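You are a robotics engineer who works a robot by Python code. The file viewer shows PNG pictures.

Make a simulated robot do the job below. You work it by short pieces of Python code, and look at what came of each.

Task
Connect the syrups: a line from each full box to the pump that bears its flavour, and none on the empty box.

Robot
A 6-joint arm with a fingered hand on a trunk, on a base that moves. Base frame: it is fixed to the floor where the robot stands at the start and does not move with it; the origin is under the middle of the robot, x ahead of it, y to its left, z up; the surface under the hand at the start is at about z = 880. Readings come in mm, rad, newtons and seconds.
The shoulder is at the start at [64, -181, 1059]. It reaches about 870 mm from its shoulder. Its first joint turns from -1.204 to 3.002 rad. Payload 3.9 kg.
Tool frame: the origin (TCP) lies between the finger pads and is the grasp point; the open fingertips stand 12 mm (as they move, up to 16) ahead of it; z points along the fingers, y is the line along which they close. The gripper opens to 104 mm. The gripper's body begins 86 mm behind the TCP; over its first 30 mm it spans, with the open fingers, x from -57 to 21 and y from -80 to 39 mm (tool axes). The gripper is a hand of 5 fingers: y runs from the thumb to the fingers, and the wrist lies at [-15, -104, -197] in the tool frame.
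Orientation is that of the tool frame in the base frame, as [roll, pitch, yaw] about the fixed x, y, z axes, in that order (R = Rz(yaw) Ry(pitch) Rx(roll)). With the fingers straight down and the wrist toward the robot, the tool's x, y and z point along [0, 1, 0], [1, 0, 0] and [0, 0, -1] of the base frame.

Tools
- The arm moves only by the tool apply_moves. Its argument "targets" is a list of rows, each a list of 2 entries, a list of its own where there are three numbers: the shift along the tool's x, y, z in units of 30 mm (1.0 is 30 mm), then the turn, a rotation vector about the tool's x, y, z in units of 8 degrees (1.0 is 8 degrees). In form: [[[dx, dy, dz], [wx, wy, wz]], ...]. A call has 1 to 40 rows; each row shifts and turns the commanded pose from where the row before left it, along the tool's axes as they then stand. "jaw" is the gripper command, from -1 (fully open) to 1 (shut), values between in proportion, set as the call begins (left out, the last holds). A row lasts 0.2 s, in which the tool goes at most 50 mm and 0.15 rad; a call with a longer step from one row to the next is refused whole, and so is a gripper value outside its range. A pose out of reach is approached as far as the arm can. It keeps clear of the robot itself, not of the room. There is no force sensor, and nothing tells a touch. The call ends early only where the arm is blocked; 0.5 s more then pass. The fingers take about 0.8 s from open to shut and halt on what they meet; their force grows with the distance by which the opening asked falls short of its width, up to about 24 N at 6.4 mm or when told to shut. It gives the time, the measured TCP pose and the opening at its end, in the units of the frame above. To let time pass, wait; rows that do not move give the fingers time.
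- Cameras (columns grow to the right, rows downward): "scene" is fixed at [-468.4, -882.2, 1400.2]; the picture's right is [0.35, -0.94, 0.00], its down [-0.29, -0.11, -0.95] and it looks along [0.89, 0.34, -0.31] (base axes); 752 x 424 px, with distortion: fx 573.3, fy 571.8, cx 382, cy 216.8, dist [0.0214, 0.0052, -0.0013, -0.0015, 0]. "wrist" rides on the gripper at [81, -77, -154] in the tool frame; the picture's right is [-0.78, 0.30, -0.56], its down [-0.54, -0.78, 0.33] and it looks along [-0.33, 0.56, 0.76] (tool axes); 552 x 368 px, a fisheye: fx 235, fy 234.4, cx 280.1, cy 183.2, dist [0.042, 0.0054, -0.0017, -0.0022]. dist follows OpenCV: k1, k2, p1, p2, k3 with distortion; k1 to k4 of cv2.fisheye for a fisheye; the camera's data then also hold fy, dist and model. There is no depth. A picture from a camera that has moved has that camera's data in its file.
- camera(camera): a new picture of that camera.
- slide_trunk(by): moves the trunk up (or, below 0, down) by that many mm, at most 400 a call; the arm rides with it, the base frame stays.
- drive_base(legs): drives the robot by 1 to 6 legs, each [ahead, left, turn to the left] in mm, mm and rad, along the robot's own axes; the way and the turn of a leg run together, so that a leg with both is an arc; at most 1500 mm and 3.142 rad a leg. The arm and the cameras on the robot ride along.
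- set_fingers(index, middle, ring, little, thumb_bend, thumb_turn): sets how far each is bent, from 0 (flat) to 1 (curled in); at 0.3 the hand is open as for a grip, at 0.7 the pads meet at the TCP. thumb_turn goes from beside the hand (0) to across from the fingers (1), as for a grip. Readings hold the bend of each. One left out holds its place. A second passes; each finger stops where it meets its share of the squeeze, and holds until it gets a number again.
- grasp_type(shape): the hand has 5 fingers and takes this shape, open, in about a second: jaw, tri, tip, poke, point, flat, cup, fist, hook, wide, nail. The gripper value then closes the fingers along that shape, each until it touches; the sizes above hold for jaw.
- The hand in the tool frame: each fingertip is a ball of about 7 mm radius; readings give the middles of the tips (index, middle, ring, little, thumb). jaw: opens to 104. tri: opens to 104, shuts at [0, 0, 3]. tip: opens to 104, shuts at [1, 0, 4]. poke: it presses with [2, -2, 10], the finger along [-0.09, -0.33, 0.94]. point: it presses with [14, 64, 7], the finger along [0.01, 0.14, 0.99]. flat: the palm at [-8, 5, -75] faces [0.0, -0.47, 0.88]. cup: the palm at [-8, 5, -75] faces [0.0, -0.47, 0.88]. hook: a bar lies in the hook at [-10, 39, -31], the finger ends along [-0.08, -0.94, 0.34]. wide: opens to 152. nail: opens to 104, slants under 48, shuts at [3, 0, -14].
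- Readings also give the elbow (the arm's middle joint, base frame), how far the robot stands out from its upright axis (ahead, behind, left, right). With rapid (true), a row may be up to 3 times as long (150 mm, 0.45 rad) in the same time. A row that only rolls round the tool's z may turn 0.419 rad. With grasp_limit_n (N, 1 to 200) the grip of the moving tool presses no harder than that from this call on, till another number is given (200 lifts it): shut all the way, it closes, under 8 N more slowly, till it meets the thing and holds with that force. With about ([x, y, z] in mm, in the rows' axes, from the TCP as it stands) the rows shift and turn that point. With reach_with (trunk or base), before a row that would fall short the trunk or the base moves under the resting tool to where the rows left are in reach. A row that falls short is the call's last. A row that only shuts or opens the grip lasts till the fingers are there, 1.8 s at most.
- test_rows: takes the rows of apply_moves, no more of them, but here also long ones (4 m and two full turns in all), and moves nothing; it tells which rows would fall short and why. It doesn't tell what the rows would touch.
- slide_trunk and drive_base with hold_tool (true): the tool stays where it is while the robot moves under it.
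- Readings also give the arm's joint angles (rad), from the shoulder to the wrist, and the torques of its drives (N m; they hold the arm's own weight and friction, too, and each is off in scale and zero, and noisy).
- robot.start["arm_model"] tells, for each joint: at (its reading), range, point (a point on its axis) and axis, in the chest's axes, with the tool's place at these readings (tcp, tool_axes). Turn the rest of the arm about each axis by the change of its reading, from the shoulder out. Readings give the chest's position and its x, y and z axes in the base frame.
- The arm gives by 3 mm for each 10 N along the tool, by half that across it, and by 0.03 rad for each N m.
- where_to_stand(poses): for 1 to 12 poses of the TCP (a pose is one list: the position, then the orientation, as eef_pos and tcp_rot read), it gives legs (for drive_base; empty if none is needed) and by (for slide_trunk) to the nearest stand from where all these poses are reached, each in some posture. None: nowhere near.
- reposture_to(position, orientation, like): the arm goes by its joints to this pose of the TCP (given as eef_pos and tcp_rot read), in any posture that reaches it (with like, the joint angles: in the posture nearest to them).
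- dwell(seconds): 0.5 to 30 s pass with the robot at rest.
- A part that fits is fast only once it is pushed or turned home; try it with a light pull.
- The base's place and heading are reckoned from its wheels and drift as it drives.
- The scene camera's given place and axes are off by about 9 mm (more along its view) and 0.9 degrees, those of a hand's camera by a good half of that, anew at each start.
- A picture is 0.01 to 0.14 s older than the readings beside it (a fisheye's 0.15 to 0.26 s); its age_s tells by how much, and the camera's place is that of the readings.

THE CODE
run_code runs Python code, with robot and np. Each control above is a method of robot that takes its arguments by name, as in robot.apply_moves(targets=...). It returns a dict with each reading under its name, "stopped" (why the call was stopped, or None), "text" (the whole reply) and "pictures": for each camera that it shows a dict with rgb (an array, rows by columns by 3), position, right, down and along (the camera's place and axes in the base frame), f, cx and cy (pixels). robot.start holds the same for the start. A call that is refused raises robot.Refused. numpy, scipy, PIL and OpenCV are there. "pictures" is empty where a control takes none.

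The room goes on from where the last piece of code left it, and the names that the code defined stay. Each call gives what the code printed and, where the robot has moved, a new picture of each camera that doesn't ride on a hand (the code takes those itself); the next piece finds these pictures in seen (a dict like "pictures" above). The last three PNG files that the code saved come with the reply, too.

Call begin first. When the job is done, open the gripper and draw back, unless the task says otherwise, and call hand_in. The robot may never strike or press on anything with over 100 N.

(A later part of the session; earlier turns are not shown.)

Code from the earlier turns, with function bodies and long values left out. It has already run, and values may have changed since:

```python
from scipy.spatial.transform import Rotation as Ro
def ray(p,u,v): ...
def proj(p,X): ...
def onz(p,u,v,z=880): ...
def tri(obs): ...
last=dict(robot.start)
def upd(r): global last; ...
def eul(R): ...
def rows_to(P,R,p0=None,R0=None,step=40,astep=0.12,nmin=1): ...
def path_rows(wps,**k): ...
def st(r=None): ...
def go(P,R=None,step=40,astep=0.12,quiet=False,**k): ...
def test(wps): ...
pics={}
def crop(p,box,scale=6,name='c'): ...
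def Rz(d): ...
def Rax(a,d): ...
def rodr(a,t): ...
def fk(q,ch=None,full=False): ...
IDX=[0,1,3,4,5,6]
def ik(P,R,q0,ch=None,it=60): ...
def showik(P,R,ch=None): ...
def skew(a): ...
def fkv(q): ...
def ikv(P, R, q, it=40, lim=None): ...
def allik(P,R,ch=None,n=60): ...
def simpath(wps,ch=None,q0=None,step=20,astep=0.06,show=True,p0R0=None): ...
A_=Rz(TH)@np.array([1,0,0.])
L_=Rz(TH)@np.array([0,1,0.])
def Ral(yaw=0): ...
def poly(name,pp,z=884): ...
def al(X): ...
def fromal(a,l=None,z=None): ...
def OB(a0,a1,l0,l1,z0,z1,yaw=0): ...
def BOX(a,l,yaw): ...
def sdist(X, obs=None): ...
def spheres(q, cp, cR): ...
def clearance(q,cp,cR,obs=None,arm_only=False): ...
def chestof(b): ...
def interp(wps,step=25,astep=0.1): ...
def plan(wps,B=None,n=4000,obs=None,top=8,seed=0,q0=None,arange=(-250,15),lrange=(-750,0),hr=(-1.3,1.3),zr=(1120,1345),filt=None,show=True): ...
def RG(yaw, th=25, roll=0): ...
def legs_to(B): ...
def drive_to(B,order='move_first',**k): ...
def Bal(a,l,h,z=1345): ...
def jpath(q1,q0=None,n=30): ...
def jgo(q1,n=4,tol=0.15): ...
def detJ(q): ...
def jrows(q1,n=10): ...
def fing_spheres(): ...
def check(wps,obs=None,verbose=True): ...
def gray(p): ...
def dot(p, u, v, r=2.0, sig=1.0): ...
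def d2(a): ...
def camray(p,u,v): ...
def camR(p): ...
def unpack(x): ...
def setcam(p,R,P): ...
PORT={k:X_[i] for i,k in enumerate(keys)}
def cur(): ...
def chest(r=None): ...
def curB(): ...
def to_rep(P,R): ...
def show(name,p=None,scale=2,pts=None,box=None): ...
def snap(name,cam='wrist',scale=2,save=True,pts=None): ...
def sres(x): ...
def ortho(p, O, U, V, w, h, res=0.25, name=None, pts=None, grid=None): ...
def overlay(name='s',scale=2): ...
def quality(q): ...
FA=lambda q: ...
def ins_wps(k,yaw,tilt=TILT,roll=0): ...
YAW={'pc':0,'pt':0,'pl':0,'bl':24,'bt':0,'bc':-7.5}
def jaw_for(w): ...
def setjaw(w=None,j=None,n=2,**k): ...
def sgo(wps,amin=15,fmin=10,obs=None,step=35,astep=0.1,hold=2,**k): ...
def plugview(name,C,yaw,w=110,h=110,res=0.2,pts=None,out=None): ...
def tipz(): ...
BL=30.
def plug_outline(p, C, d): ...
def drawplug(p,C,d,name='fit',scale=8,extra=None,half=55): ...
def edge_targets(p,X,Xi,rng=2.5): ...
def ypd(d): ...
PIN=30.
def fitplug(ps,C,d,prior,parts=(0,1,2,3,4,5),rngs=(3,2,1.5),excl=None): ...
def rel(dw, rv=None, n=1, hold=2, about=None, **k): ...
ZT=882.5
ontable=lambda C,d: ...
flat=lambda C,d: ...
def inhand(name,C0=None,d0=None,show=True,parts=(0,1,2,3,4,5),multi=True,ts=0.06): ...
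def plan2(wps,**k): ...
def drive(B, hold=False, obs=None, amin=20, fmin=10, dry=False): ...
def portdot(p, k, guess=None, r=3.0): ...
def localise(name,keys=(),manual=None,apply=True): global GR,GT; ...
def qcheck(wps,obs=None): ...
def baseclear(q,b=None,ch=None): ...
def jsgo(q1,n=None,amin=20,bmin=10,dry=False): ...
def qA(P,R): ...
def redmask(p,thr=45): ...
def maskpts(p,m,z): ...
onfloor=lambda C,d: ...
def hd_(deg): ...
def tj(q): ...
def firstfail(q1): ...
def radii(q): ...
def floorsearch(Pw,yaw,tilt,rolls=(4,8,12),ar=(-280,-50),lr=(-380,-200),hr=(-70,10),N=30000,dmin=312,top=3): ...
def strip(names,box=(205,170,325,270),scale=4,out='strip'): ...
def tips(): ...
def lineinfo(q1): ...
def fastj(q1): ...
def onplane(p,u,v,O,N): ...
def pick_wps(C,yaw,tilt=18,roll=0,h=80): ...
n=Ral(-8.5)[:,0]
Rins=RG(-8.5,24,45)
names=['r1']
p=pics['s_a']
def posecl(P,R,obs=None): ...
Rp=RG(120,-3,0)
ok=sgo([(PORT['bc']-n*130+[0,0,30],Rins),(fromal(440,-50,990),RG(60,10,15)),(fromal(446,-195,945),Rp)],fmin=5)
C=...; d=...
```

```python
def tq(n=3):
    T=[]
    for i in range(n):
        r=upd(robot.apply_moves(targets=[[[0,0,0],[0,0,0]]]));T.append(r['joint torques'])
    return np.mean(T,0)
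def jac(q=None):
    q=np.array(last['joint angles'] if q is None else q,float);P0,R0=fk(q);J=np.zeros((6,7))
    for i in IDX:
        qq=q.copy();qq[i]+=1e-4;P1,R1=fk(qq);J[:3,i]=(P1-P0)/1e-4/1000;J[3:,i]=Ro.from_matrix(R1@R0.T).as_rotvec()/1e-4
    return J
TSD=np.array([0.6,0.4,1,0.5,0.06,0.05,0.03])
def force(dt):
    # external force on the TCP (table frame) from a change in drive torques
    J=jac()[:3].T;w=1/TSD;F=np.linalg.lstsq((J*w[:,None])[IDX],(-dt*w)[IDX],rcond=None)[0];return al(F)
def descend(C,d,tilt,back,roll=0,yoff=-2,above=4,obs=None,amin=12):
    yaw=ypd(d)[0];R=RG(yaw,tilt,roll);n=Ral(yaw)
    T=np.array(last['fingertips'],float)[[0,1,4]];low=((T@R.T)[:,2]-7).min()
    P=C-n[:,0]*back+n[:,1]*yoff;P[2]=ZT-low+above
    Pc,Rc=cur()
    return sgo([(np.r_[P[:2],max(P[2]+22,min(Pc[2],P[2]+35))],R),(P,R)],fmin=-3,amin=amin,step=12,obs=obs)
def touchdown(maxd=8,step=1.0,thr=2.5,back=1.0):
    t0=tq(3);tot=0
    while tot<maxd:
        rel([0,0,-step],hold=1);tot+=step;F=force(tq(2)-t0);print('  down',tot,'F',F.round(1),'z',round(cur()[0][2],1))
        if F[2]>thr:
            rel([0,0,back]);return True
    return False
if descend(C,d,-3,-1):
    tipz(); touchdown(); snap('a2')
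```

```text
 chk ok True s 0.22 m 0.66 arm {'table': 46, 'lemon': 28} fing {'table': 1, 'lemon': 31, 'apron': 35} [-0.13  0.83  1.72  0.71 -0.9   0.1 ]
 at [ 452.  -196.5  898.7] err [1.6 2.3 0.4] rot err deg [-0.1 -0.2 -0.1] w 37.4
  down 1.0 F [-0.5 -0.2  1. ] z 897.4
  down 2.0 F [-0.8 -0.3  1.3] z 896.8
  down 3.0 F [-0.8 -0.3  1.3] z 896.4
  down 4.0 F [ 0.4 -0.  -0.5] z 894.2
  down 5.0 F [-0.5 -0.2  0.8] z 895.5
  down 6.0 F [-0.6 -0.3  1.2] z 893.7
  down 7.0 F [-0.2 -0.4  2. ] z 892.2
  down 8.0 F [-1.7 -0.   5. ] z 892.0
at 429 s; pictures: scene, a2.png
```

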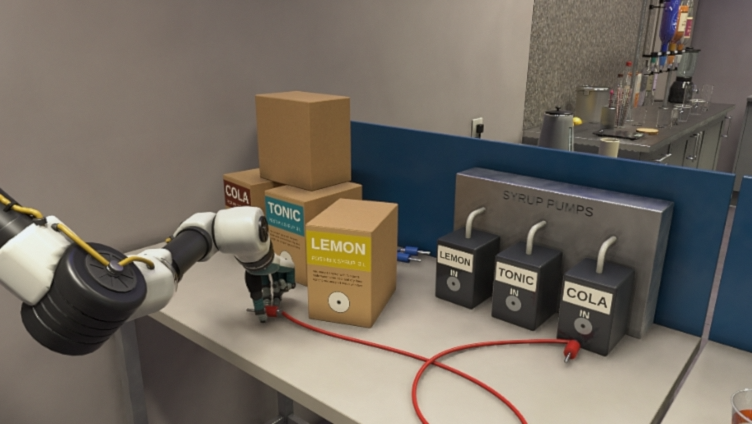

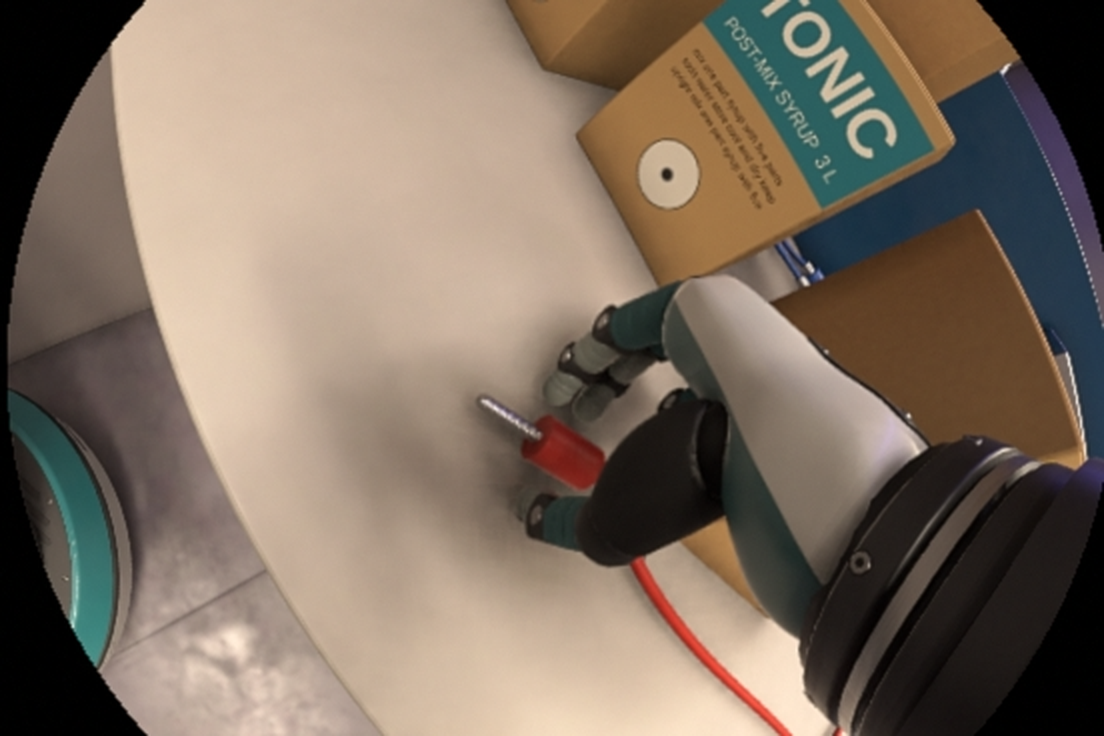

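```python
rel(np.array([0,0,0.7])-d*2.5)
setjaw(22,n=2,grasp_limit_n=10); setjaw(j=1,n=4,grasp_limit_n=10)
rel([0,0,15],n=3)
snap('a3'); tips()
c,dd=inhand('a3',np.array([0,-3,1.]),np.array([1,0,-0.05]))
```

```text
jaw w 19.7 [9.0, 15.3, 4.0] [-9.0, 17.1, 3.1] [0.0, -17.0, 3.6]
 jaw w 18.8 [9.1, 13.6, 4.1] [-8.5, 15.2, 3.8] [0.7, -15.4, 2.3]
 w 19.0 [9.1, 13.6, 4.1] [-8.5, 15.2, 3.8] [0.7, -15.4, 2.3]
 in hand C [ 0.6 -1.5 -0.8] tilt -3.9 side -0.2 tip [45.5 -1.6 -3.8] e 0.26 | world tip [ 425.8 -162.5  908.4] (123.2, 0.7)
at 434 s; pictures: scene, a3.png, fit.png
```

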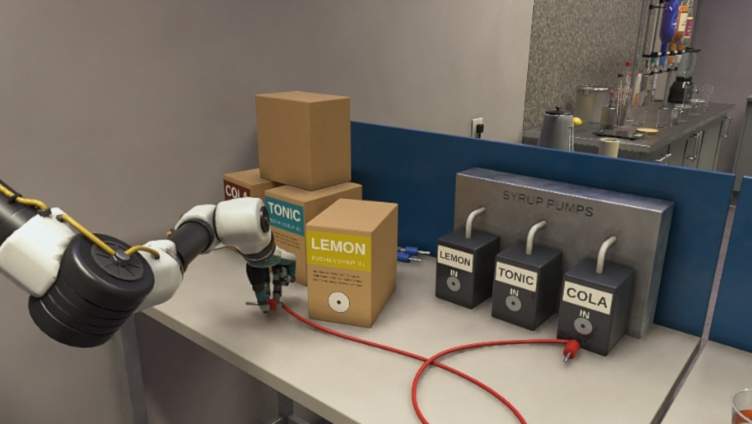

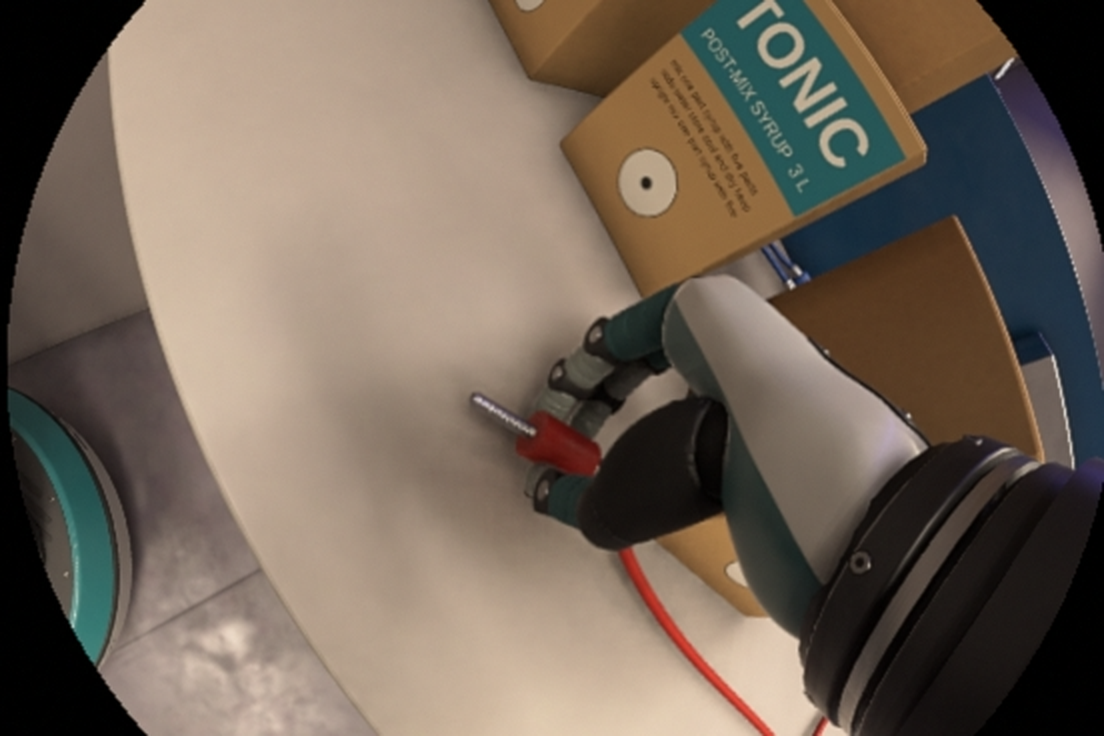

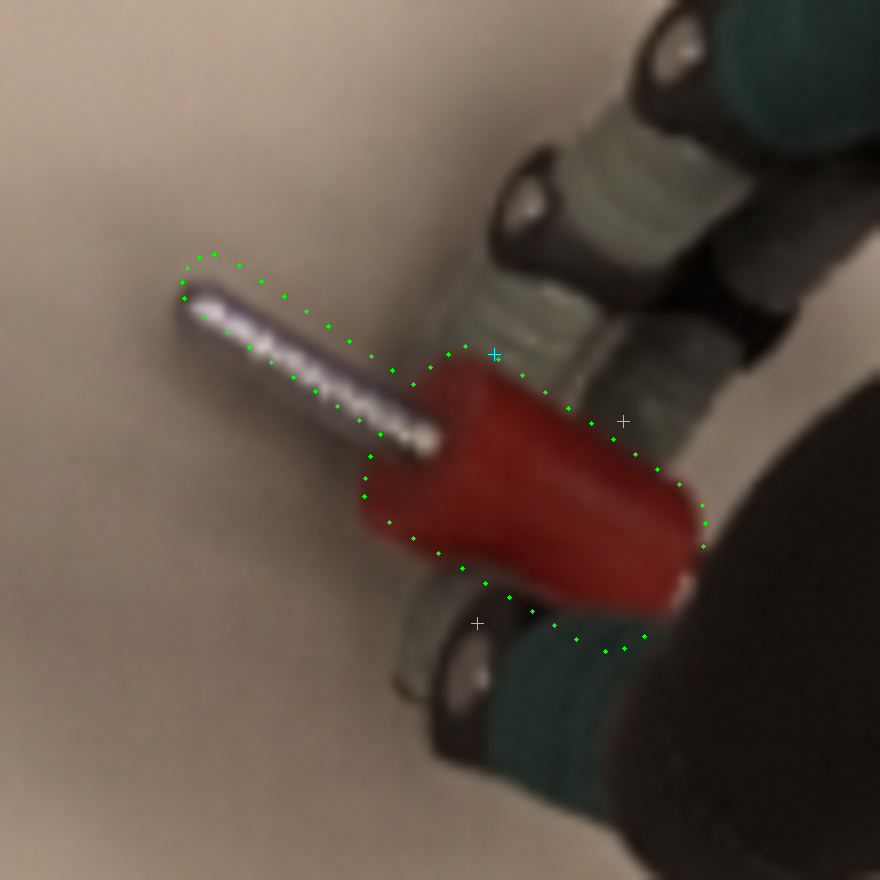

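```python
for (a_,l_) in ((490,60),(500,40)):
  for yw in (60,45,30,15):
    for tilt in (-3,20):
      print(a_,l_,yw,tilt,*posecl(fromal(a_,l_,896),RG(yw,tilt,0)))
```

```text
490 60 60 -3 s 0.30 m 0.31 {} {'table': 0, 'apron': 33} [ 0.64 -0.1   0.89 -0.7  -1.31  1.2 ]
490 60 60 20 s 0.39 m 0.36 {'table': 30} {'table': -2, 'apron': 31} [ 0.4  -0.04  1.26 -0.51 -1.09  1.29]
490 60 45 -3 s 0.23 m 0.30 {} {'table': 0, 'apron': 33} [ 0.75 -0.11  0.69 -0.73 -1.41  1.49]
490 60 45 20 s 0.37 m 0.31 {'table': 30} {'table': -2, 'apron': 31} [ 0.45 -0.09  1.14 -0.7  -1.19  1.6 ]
490 60 30 -3 s 0.11 m 0.30 {} {'table': 0, 'apron': 33} [ 0.93 -0.11  0.35 -0.71 -1.45  1.81]
490 60 30 20 s 0.33 m 0.28 {'table': 30} {'table': -2, 'apron': 31} [ 0.54 -0.13  0.98 -0.81 -1.31  1.89]
490 60 15 -3 noIK {'table': 0, 'apron': 33}
490 60 15 20 s 0.26 m 0.26 {'table': 30} {'table': -2, 'apron': 31} [ 0.67 -0.14  0.76 -0.84 -1.44  2.18]
500 40 60 -3 s 0.31 m 0.35 {} {'table': 0, 'apron': 33} [ 0.63 -0.06  0.91 -0.66 -1.31  1.17]
500 40 60 20 s 0.40 m 0.41 {'table': 30} {'table': -2, 'apron': 31} [ 0.39  0.01  1.26 -0.45 -1.09  1.28]
500 40 45 -3 s 0.24 m 0.33 {} {'table': 0, 'apron': 33} [ 0.74 -0.07  0.71 -0.7  -1.4   1.46]
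500 40 45 20 s 0.38 m 0.35 {'table': 30} {'table': -2, 'apron': 31} [ 0.45 -0.05  1.15 -0.65 -1.18  1.58]
500 40 30 -3 s 0.12 m 0.33 {} {'table': 0, 'apron': 33} [ 0.91 -0.07  0.39 -0.69 -1.45  1.77]
500 40 30 20 s 0.34 m 0.32 {'table': 30} {'table': -2, 'apron': 31} [ 0.53 -0.08  1.   -0.77 -1.3   1.86]
500 40 15 -3 noIK {'table': 0, 'apron': 33}
500 40 15 20 s 0.27 m 0.30 {'table': 30} {'table': -2, 'apron': 31} [ 0.65 -0.1   0.78 -0.81 -1.42  2.15]
at 434 s; pictures: none, as the robot has not moved
```

```python
ok=sgo([(fromal(430,-140,912),RG(108,-3,0)),(fromal(430,-50,912),RG(85,-3,0)),(fromal(460,25,912),RG(60,-3,0)),(fromal(490,58,908),RG(45,-3,0))],fmin=5,step=15,astep=0.07)
snap('a4'); tips()
```

```text
chk ok True s 0.25 m 0.29 arm {'table': 54, 'lemon': 26} fing {'table': 10, 'lemon': 30} [ 0.74 -0.11  0.75 -0.73 -1.45  1.45]
 at [489.4  56.3 909.6] err [-0.6 -1.7  1.6] rot err deg [0.3 0.1 0.2] w 16.9
 w 16.9 [8.3, 13.7, 4.1] [-8.7, 15.2, 2.8] [0.9, -17.4, 3.0]
at 439 s; pictures: scene, a4.png
```

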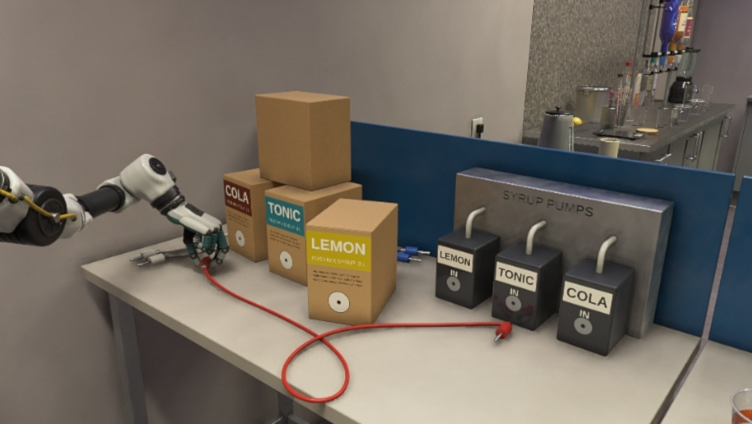

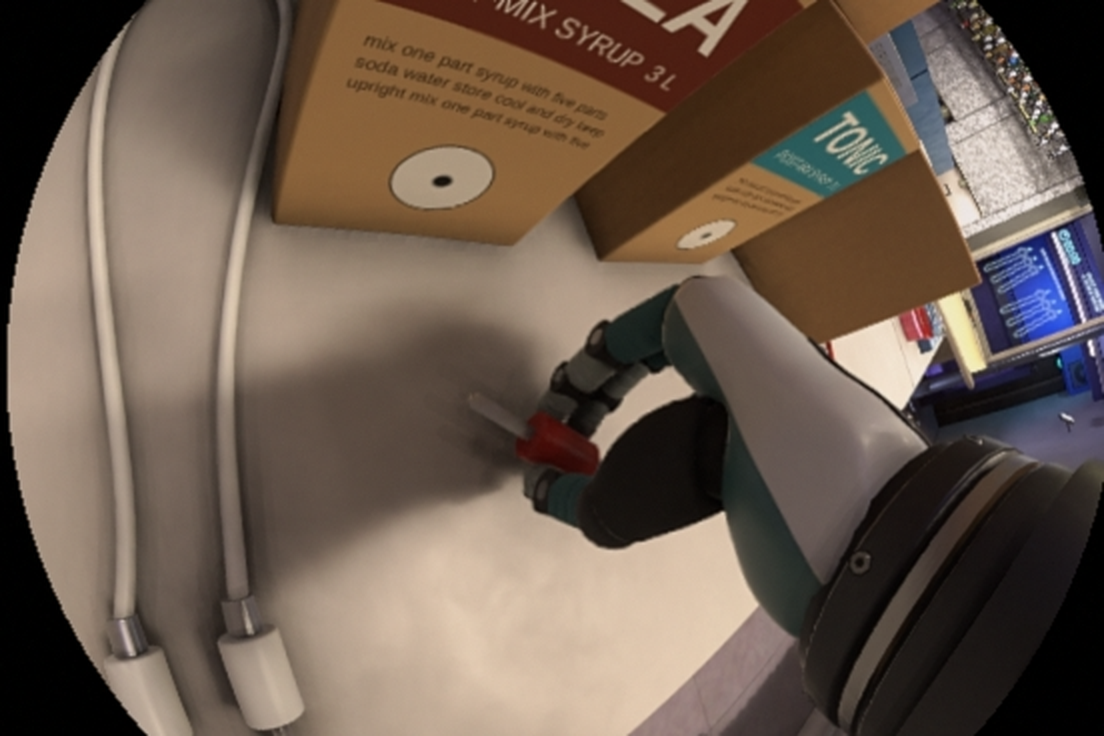

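```python
snap('s_a','scene')
im=ortho('s_a',fromal(560,-300,886),-L_,-A_,1100,600,1.0,name='top',grid=100)
p=pics['s_a']
for xy in [(567,760),(580,785),(620,802),(670,795),(695,760),(645,672),(1012,657)]:
    print(xy,al(onz(p,*d2(xy),886)))
```

```text
(567, 760) [ 325.2 -387.   886. ]
(580, 785) [ 310.3 -419.   886. ]
(620, 802) [ 315.6 -456.6  886. ]
(670, 795) [ 345.3 -478.1  886. ]
(695, 760) [ 389.7 -461.3  886. ]
(645, 672) [ 458.7 -335.4  886. ]
(1012, 657) [ 698.8 -566.9  886. ]
at 439 s; pictures: s_a.png, top.png
```

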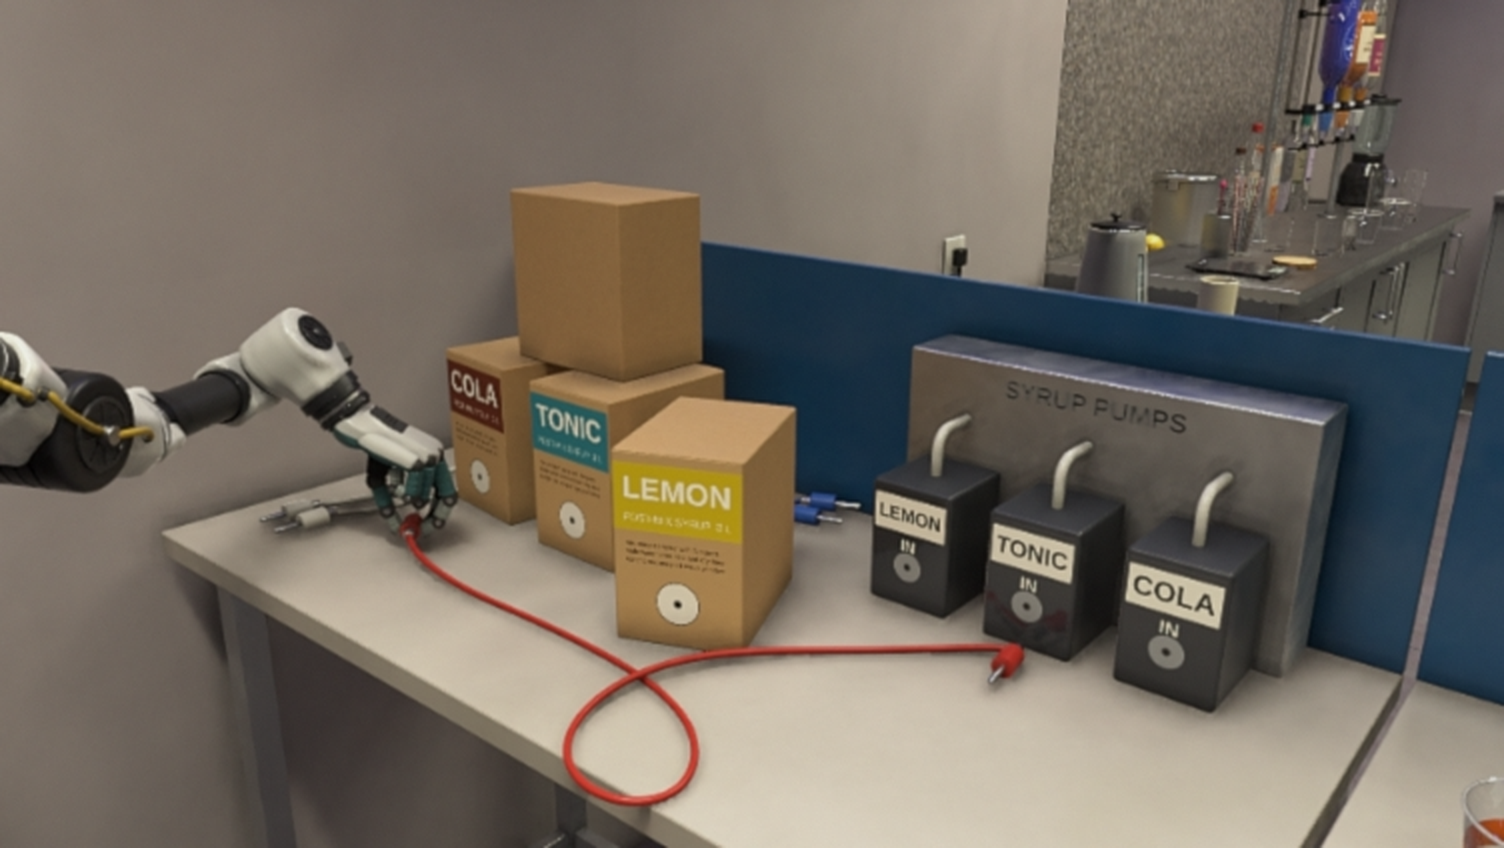

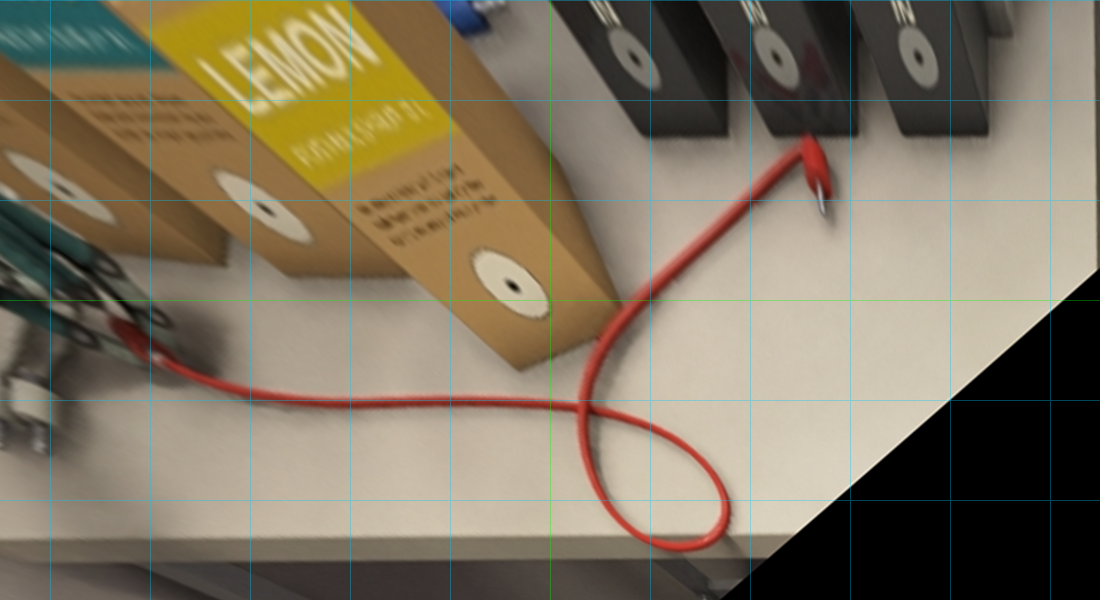

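```python
def laydown(maxd=25,open_w=36):
    t0=tq(2);z=cur()[0][2];
    T=np.array(last['fingertips'],float)[[0,1,4]];low=((T@cur()[1].T)[:,2]-7).min()
    dz=z+low-ZT-2
    if dz>0: rel([0,0,-dz],n=int(np.ceil(dz/6)))
    touchdown(maxd=6,step=1.5,thr=2.0,back=1.0)
    setjaw(26,n=3);setjaw(open_w,n=2)
laydown()
rel([0,0,35],n=3)
sgo([(fromal(487,55,940),RG(45,20,0))],fmin=5)
snap('a5')
C,d,e=fitplug(['a5'],fromal(490,58,892.5),Ral(48)[:,0],ontable,rngs=(5,3,2,1.5))
print(al(C),ypd(d),e); drawplug(pics['a5'],C,d)
```

```text
down 1.5 F [0.1 0.2 0.1] z 894.0
  down 3.0 F [-0.7  1.   3.2] z 892.3
 jaw w 23.1 [7.3, 18.3, 3.7] [-8.8, 18.6, 4.0] [0.0, -20.2, 2.9]
 jaw w 37.7 [8.4, 25.4, 3.1] [-9.2, 26.4, 3.9] [0.1, -26.6, 3.3]
 chk ok True s 0.28 m 0.29 arm {} fing {'table': 32} [ 0.45 -0.1   1.3  -0.67 -1.31  1.49]
 at [488.3  54.  940.2] err [ 1.3 -1.   0.2] rot err deg [-0.4  0.3 -0.2] w 37.7
[486.4  59.4 892.5] (47.9, -0.0) 0.17
at 450 s; pictures: scene, a5.png, fit.png
```

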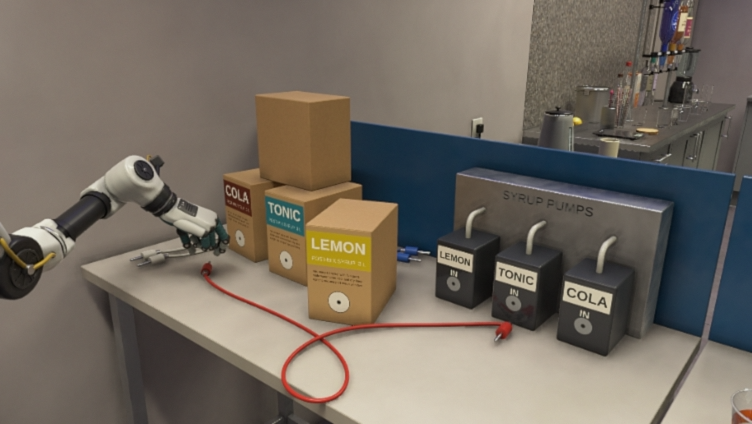

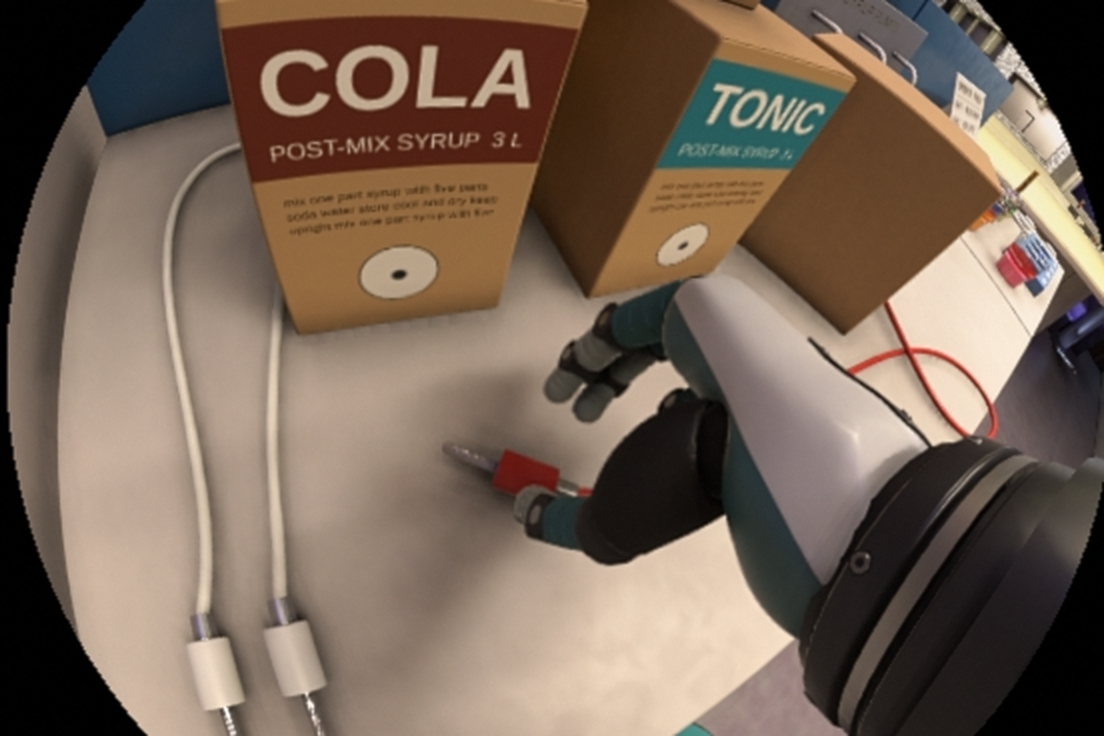

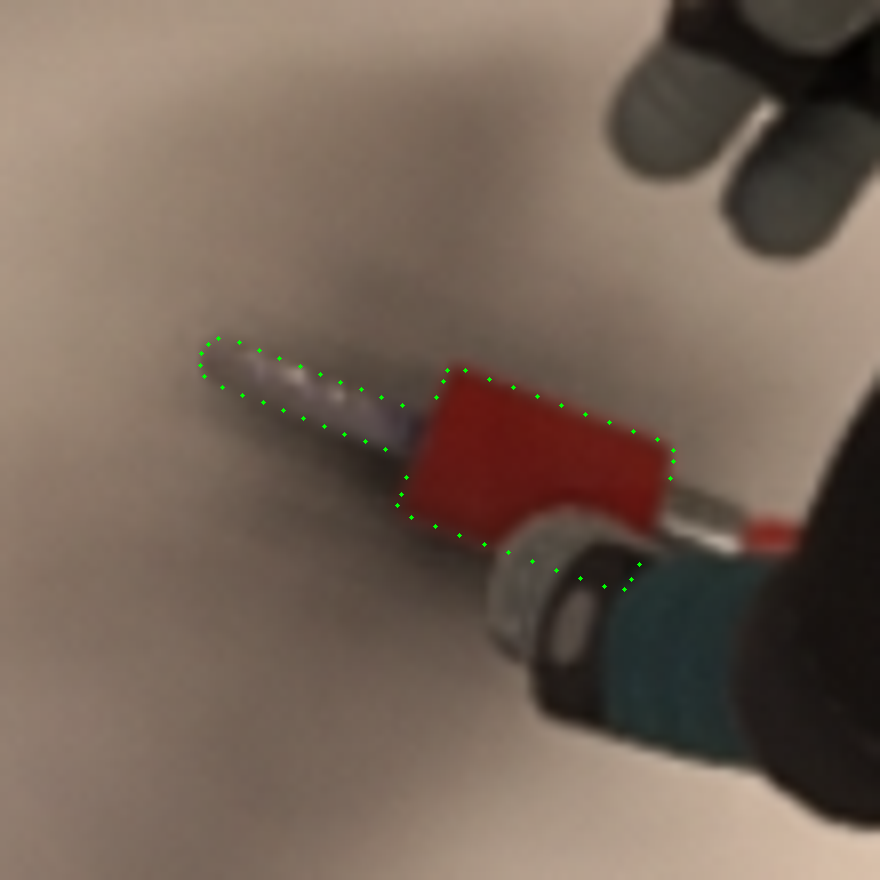

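```python
for nm,cs in (('a5',((298,335),(496,307))),('a4',((273,221),(513,245))),('r1',((315,388),(361,207))),('r4',((424,472),(488,252)))):
    X1,X2=[al(onz(pics[nm],*d2(c),ZT+1)) for c in cs];dv=X1-X2;print(nm,X1,X2,'yaw %.1f'%(np.degrees(np.arctan2(dv[1],dv[0]))-90),'w %.1f'%np.linalg.norm(dv))
allv=names+['a4','a5']
X,rs=tri([(pics[nm],*portdot(pics[nm],'bc')[0]) for nm in allv]);print(al(X),rs)
def closeup(lift=15,lim=10):
    setjaw(22,n=2,grasp_limit_n=lim); setjaw(j=1,n=4,grasp_limit_n=lim)
    rel([0,0,lift],n=3)
if descend(C,d,20,4):
    touchdown(maxd=8,thr=2.0,back=0.7); snap('a6',save=True)
    C1,d1,e=fitplug(['a6'],C,d,ontable);P,R=cur();print('plug in tool',R.T@(C1-P),R.T@d1,e)
```

```text
a5 [610.3 149.9 883.5] [594.9  28.9 883.5] yaw -7.2 w 121.9
a4 [612.1 150.7 883.5] [596.8  28.1 883.5] yaw -7.1 w 123.5
r1 [610.8 148.7 883.5] [595.3  26.3 883.5] yaw -7.2 w 123.4
r4 [611.2 151.  883.5] [596.2  28.1 883.5] yaw -6.9 w 123.8
[603.3  88.8 926.3] [2.3, 1.8, 0.7, 1.1, 0.6, 0.2, 1.2]
 chk ok True s 0.39 m 0.30 arm {'table': 37} fing {'table': 1, 'apron': 35} [ 0.41 -0.09  1.23 -0.66 -1.19  1.51]
 at [483.8  56.5 900.9] err [-1.4  1.3  0.6] rot err deg [ 0.  -0.1  0. ] w 37.7
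  down 1.0 F [-1.1  0.4  0.9] z 900.0
  down 2.0 F [-0.5  0.2  0.4] z 898.3
  down 3.0 F [-0.4  0.2  0.3] z 897.2
  down 4.0 F [-1.4  0.4  1.3] z 895.7
  down 5.0 F [-0.4  0.2  0.3] z 895.8
  down 6.0 F [-0.8  0.   2.2] z 895.9
plug in tool [ 3.8 -1.3  4.7] [0.9 0.  0.3] 0.26
at 460 s; pictures: scene, a6.png
```

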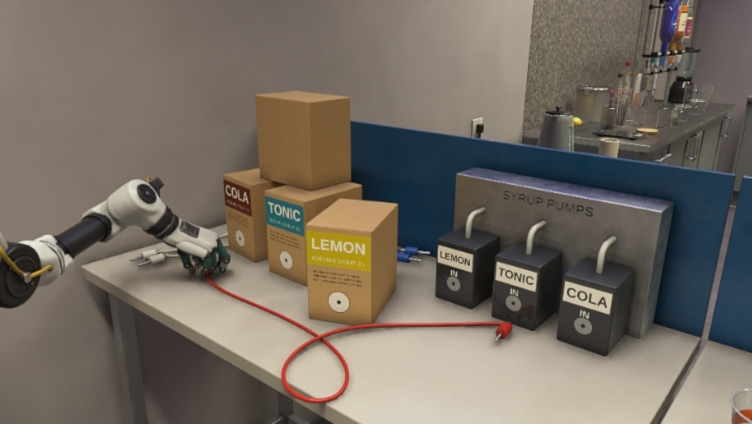

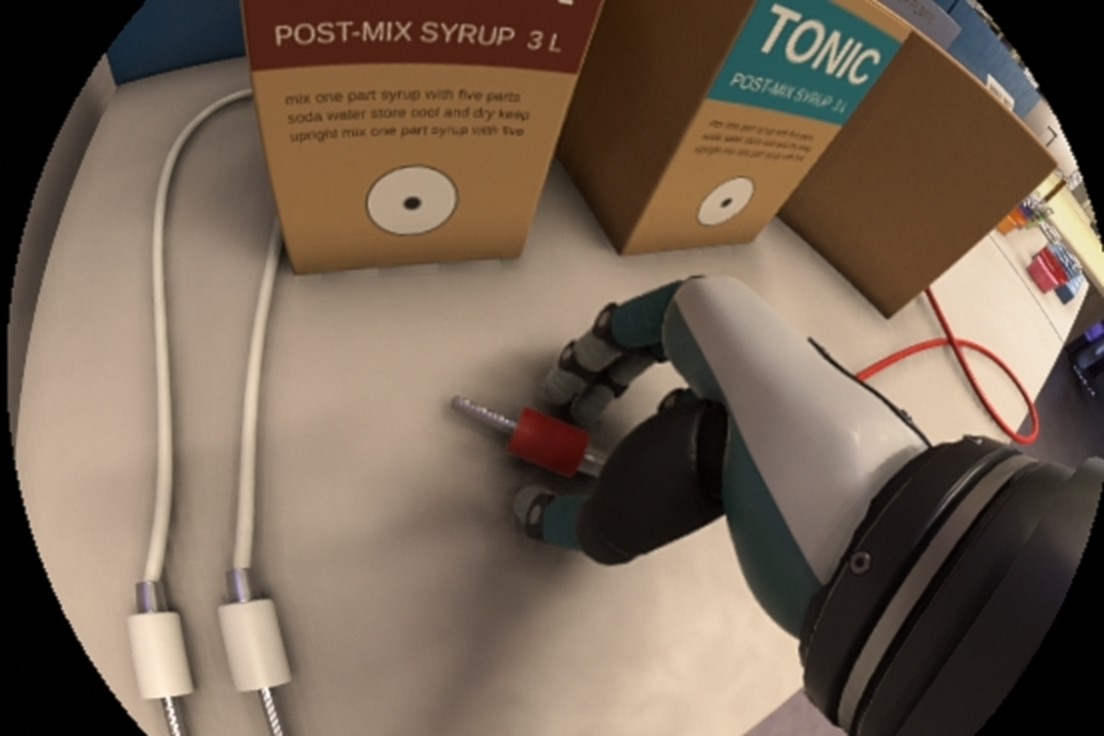

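```python
PORT['bc']=fromal(603.2,88.9,927.0);YAW['bc']=-7.1
rel([0,0,-0.8])
closeup(25)
snap('a7',save=False); tips()
c,dd=inhand('a7',np.array([3.8,-2,4.]),np.array([np.cos(np.radians(20)),0,np.sin(np.radians(20))]))
```

```text
jaw w 21.4 [8.2, 16.1, 3.9] [-9.5, 16.7, 2.8] [0.4, -15.0, 1.9]
 jaw w 21.1 [8.2, 16.1, 3.9] [-9.5, 16.7, 2.8] [0.4, -15.0, 1.9]
 w 20.4 [8.2, 16.1, 3.9] [-9.5, 16.7, 2.8] [0.4, -15.0, 1.9]
 in hand C [ 1.7 -2.4  3.2] tilt 20.4 side -4.2 tip [43.8 -5.7 18.8] e 0.17 | world tip [512.4  94.4 916.4] (52.1, -0.4)
at 465 s; pictures: scene, fit.png
```

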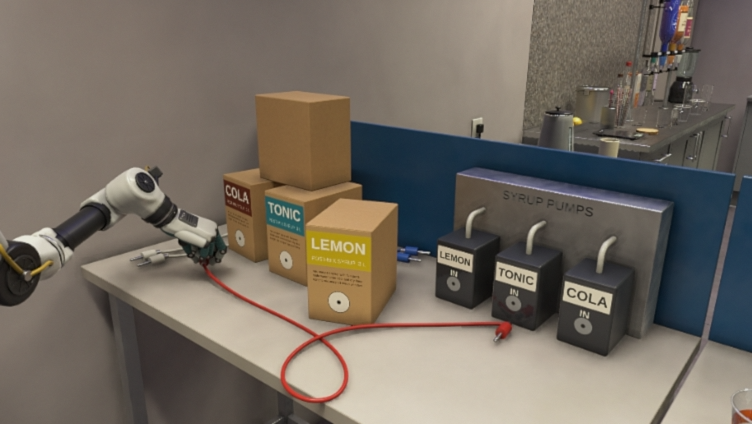

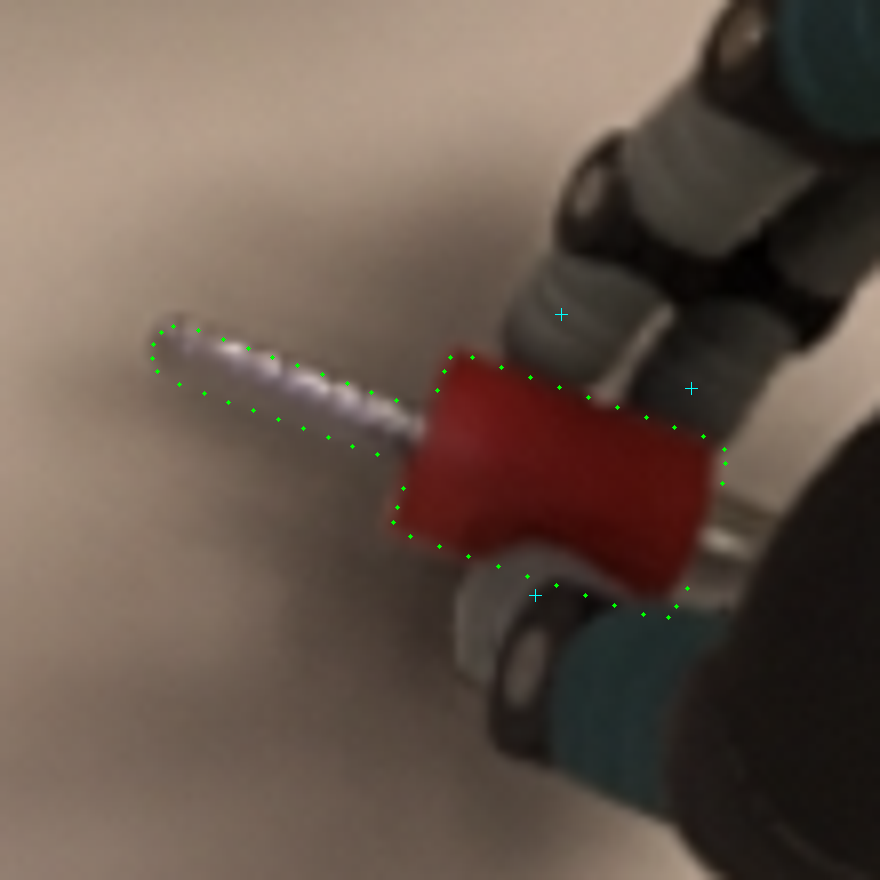

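```python
def Rfor(dd,yaw,roll,pitch=0):
    n=Ral(yaw)@np.array([np.cos(np.radians(pitch)),0,np.sin(np.radians(pitch))]);R0=RG(yaw,np.degrees(np.arctan2(dd[2],dd[0])),roll);v=R0@dd;ax=np.cross(v,n)
    return Ro.from_rotvec(ax/max(np.linalg.norm(ax),1e-9)*np.arcsin(np.linalg.norm(ax))).as_matrix()@R0
def inspose(k,c,dd,gap,roll,dz=0):
    n=Ral(YAW[k])[:,0];R=Rfor(dd,YAW[k],roll);tip=c+dd*(BL/2+PIN)
    return PORT[k]-n*gap-R@tip+np.array([0,0,dz]),R
c=np.array([2.8,-2,3.2]);dd=np.array([np.cos(np.radians(20)),-0.06,np.sin(np.radians(20))]);dd/=np.linalg.norm(dd)
for roll in (35,45,50):
    print(roll,*posecl(*inspose('bc',c,dd,-30,roll)))
P1,R1=inspose('bc',c,dd,50,45,3);P2,R2=inspose('bc',c,dd,20,45)
ok=sgo([(fromal(490,75,930),RG(25,20,20)),(P1,R1),(P2,R2)],fmin=5,step=15,astep=0.07)
snap('a8');snap('s8','scene',save=False); tips()
c,dd=inhand('a8',c,dd)
```

```text
35 noIK {'table': 21, 'cola': 2}
45 s 0.12 m 0.47 {'table': 31, 'cola': 8, 'tonic': 37, 'empty': 21} {'table': 19, 'cola': 2} [ 0.97  0.07  0.5  -0.02 -1.23  2.46]
50 s 0.17 m 0.50 {'table': 26, 'cola': 11, 'tonic': 21, 'empty': 22} {'table': 18, 'cola': 2} [ 0.91  0.1   0.63  0.08 -1.24  2.44]
 chk ok True s 0.31 m 0.31 arm {'table': 33, 'cola': 27, 'tonic': 53} fing {'table': 19} [ 0.73  0.02  0.98 -0.05 -1.45  2.5 ]
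 at [534.  96. 926.] err [-0.5  1.2 -1.2] rot err deg [-0.1  0.1  0.3] w 17.5
 w 17.5 [8.0, 15.4, 3.2] [-8.9, 16.3, 2.4] [0.3, -14.9, 3.5]
 in hand C [ 1.  -0.6  5.7] tilt 24.2 side 2.8 tip [42.   1.6 24.1] e 0.34 | world tip [581.5  93.  916.9] (-8.3, -7.5)
at 470 s; pictures: scene, a8.png, fit.png
```

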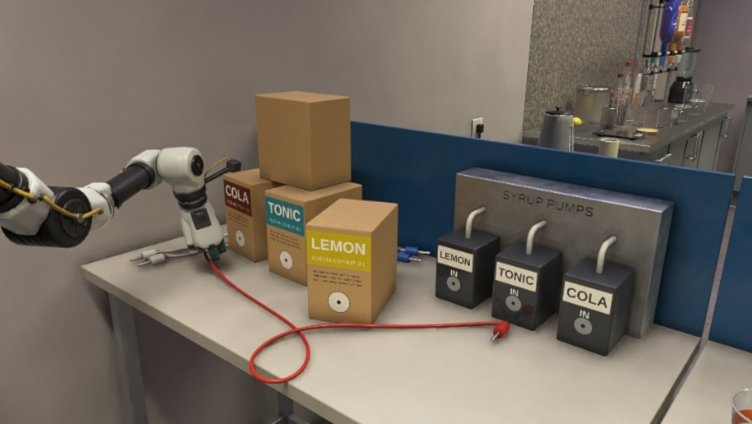

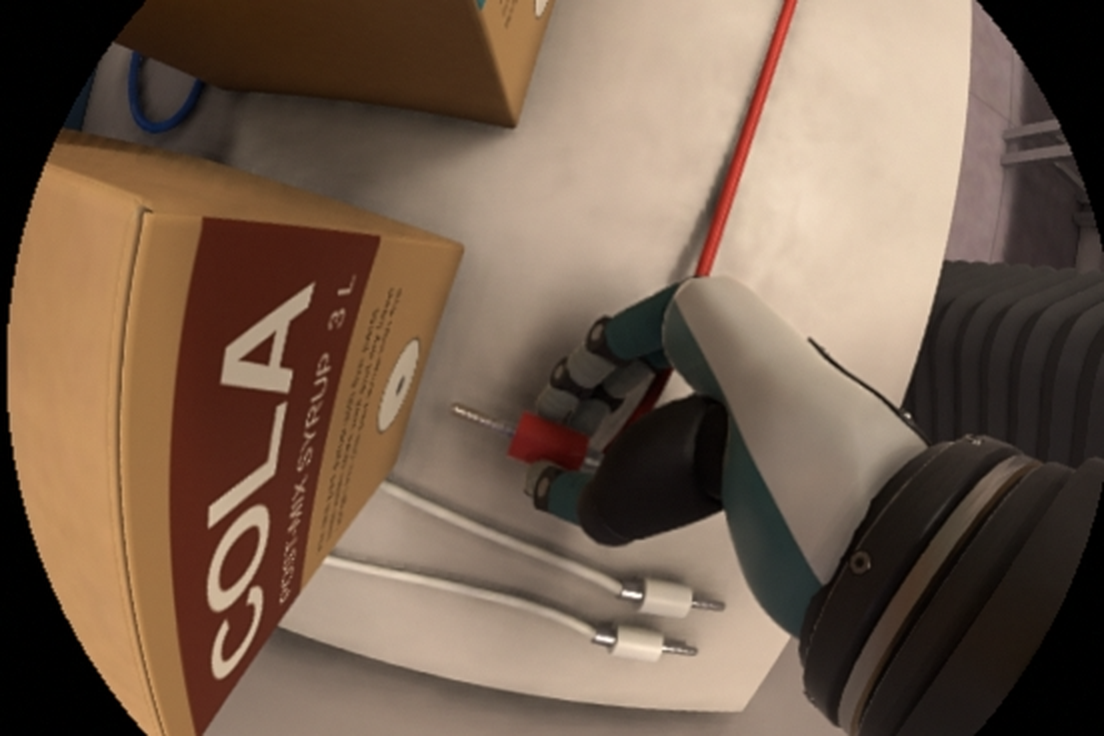

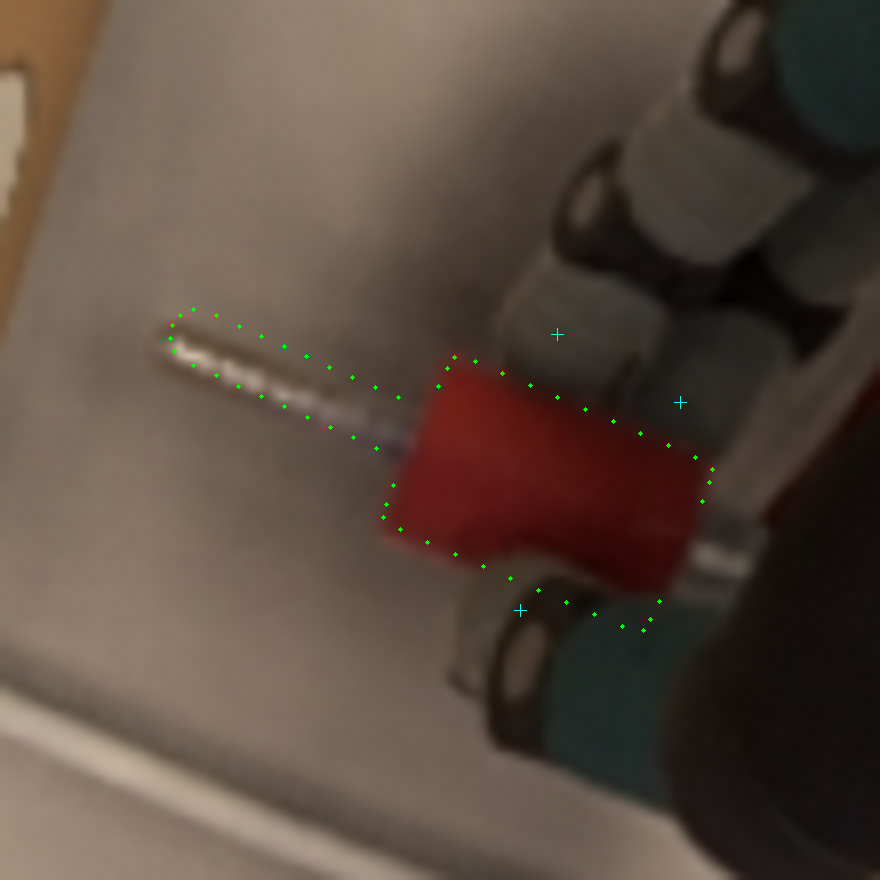

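```python
from PIL import Image, ImageDraw
def alignview(names,k,out='al',L=90,H=44,res=0.1,useport=True,gain=1.0):
    ims=[];info=[]
    for nm in names:
        p=pics[nm];n=Ral(YAW[k])[:,0]
        u,X,sc=portdot(p,k) if useport else (None,PORT[k],1)
        if sc<0.5 or np.linalg.norm(X-PORT[k])>14: X=PORT[k]
        los=X-n*30-p['position'];los/=np.linalg.norm(los);V=np.cross(los,n);V/=np.linalg.norm(V)
        if (V[2]>0 if abs(V[2])>0.6 else V@Ral(YAW[k])[:,1]>0):V=-V
        im=ortho(p,X-n*(L/2-15),n,V,L,H,res).astype(np.float32)
        lo,hi=np.percentile(im,[0.5,99.5]);im=np.clip((im-lo)/(hi-lo)*255*gain,0,255).astype(np.uint8)
        I=Image.fromarray(im);D=ImageDraw.Draw(I);x0=(L-15)/res;y0=H/2/res
        for s in range(-15,L-14,5):
            x=x0-s/res
            for o in (0,-3,3,-10,10): D.ellipse([x-1,y0+o/res-1,x+1,y0+o/res+1],fill=(0,255,0) if o==0 else (0,255,255))
            if s%10==0:D.text((x-5,2),str(s),fill=(255,255,0))
        D.text((4,H/res-14),'%s  down = %s  hole off %s sc %.2f'%(nm,al(V).round(2),al(X-PORT[k]).round(1),sc),fill=(255,255,0))
        print(nm,'V(down)',np.array2string(al(V),precision=2),'hole',al(X-PORT[k]),round(sc,2));info.append(V)
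        ims.append(np.array(I))
    Image.fromarray(np.vstack(ims)).save(out+'.png');return info
Vs=alignview(['a8','s8'],'bc')
```

```text
a8 V(down) [-0.12 -0.93 -0.35] hole [-0.4 -3.   6.2] 0.88
s8 V(down) [-0.05 -0.37 -0.93] hole [ 0.5  4.3 -0.5] 0.84
at 470 s; pictures: al.png
```

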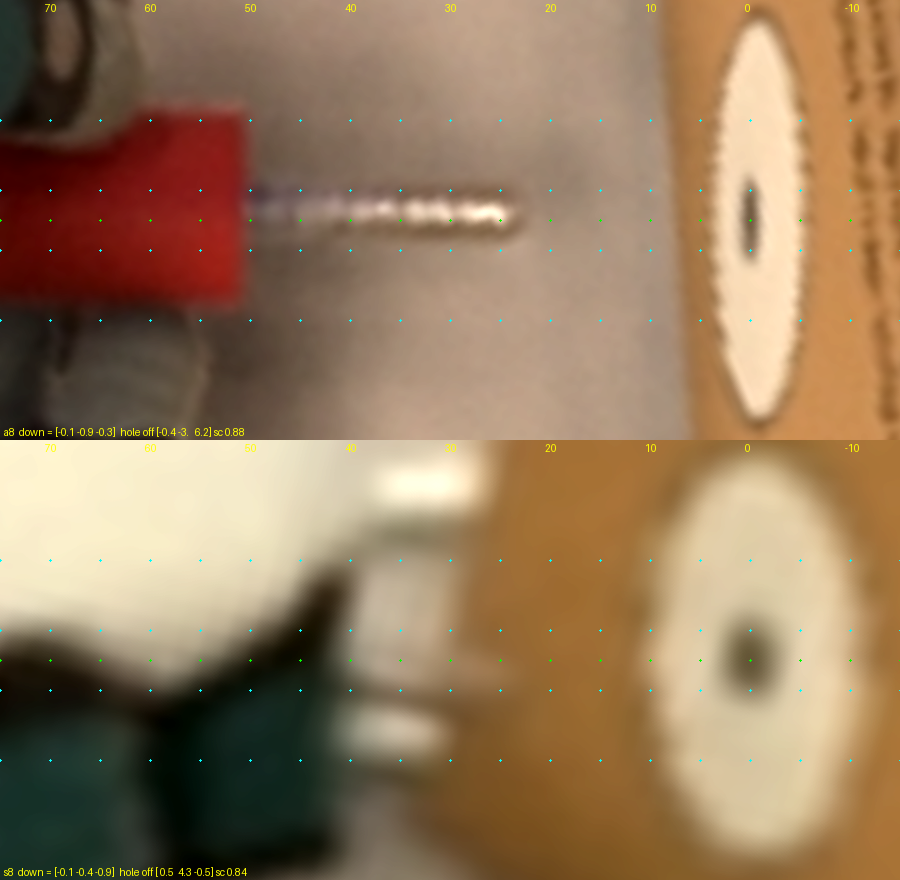

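```python
def corr(Vs,offs,k,adv=0):
    n=Ral(YAW[k])[:,0];M=np.array([Vs[0],Vs[1],n]);v=np.linalg.solve(M,[-offs[0],-offs[1],adv]);print(' move',al(v));return v
v=corr(Vs,[-0.7,1.0],'bc',17)
rel(v,n=4)
snap('a9',save=False);snap('s9','scene',save=False)
Vs=alignview(['a9','s9'],'bc')
```

```text
move [16.7 -3.5  1.6]
a9 V(down) [-0.12 -0.93 -0.35] hole [-0.3 -2.3  2.8] 0.77
s9 V(down) [-0.05 -0.37 -0.93] hole [ 0.6  4.7 -1.1] 0.76
at 471 s; pictures: scene, al.png
```

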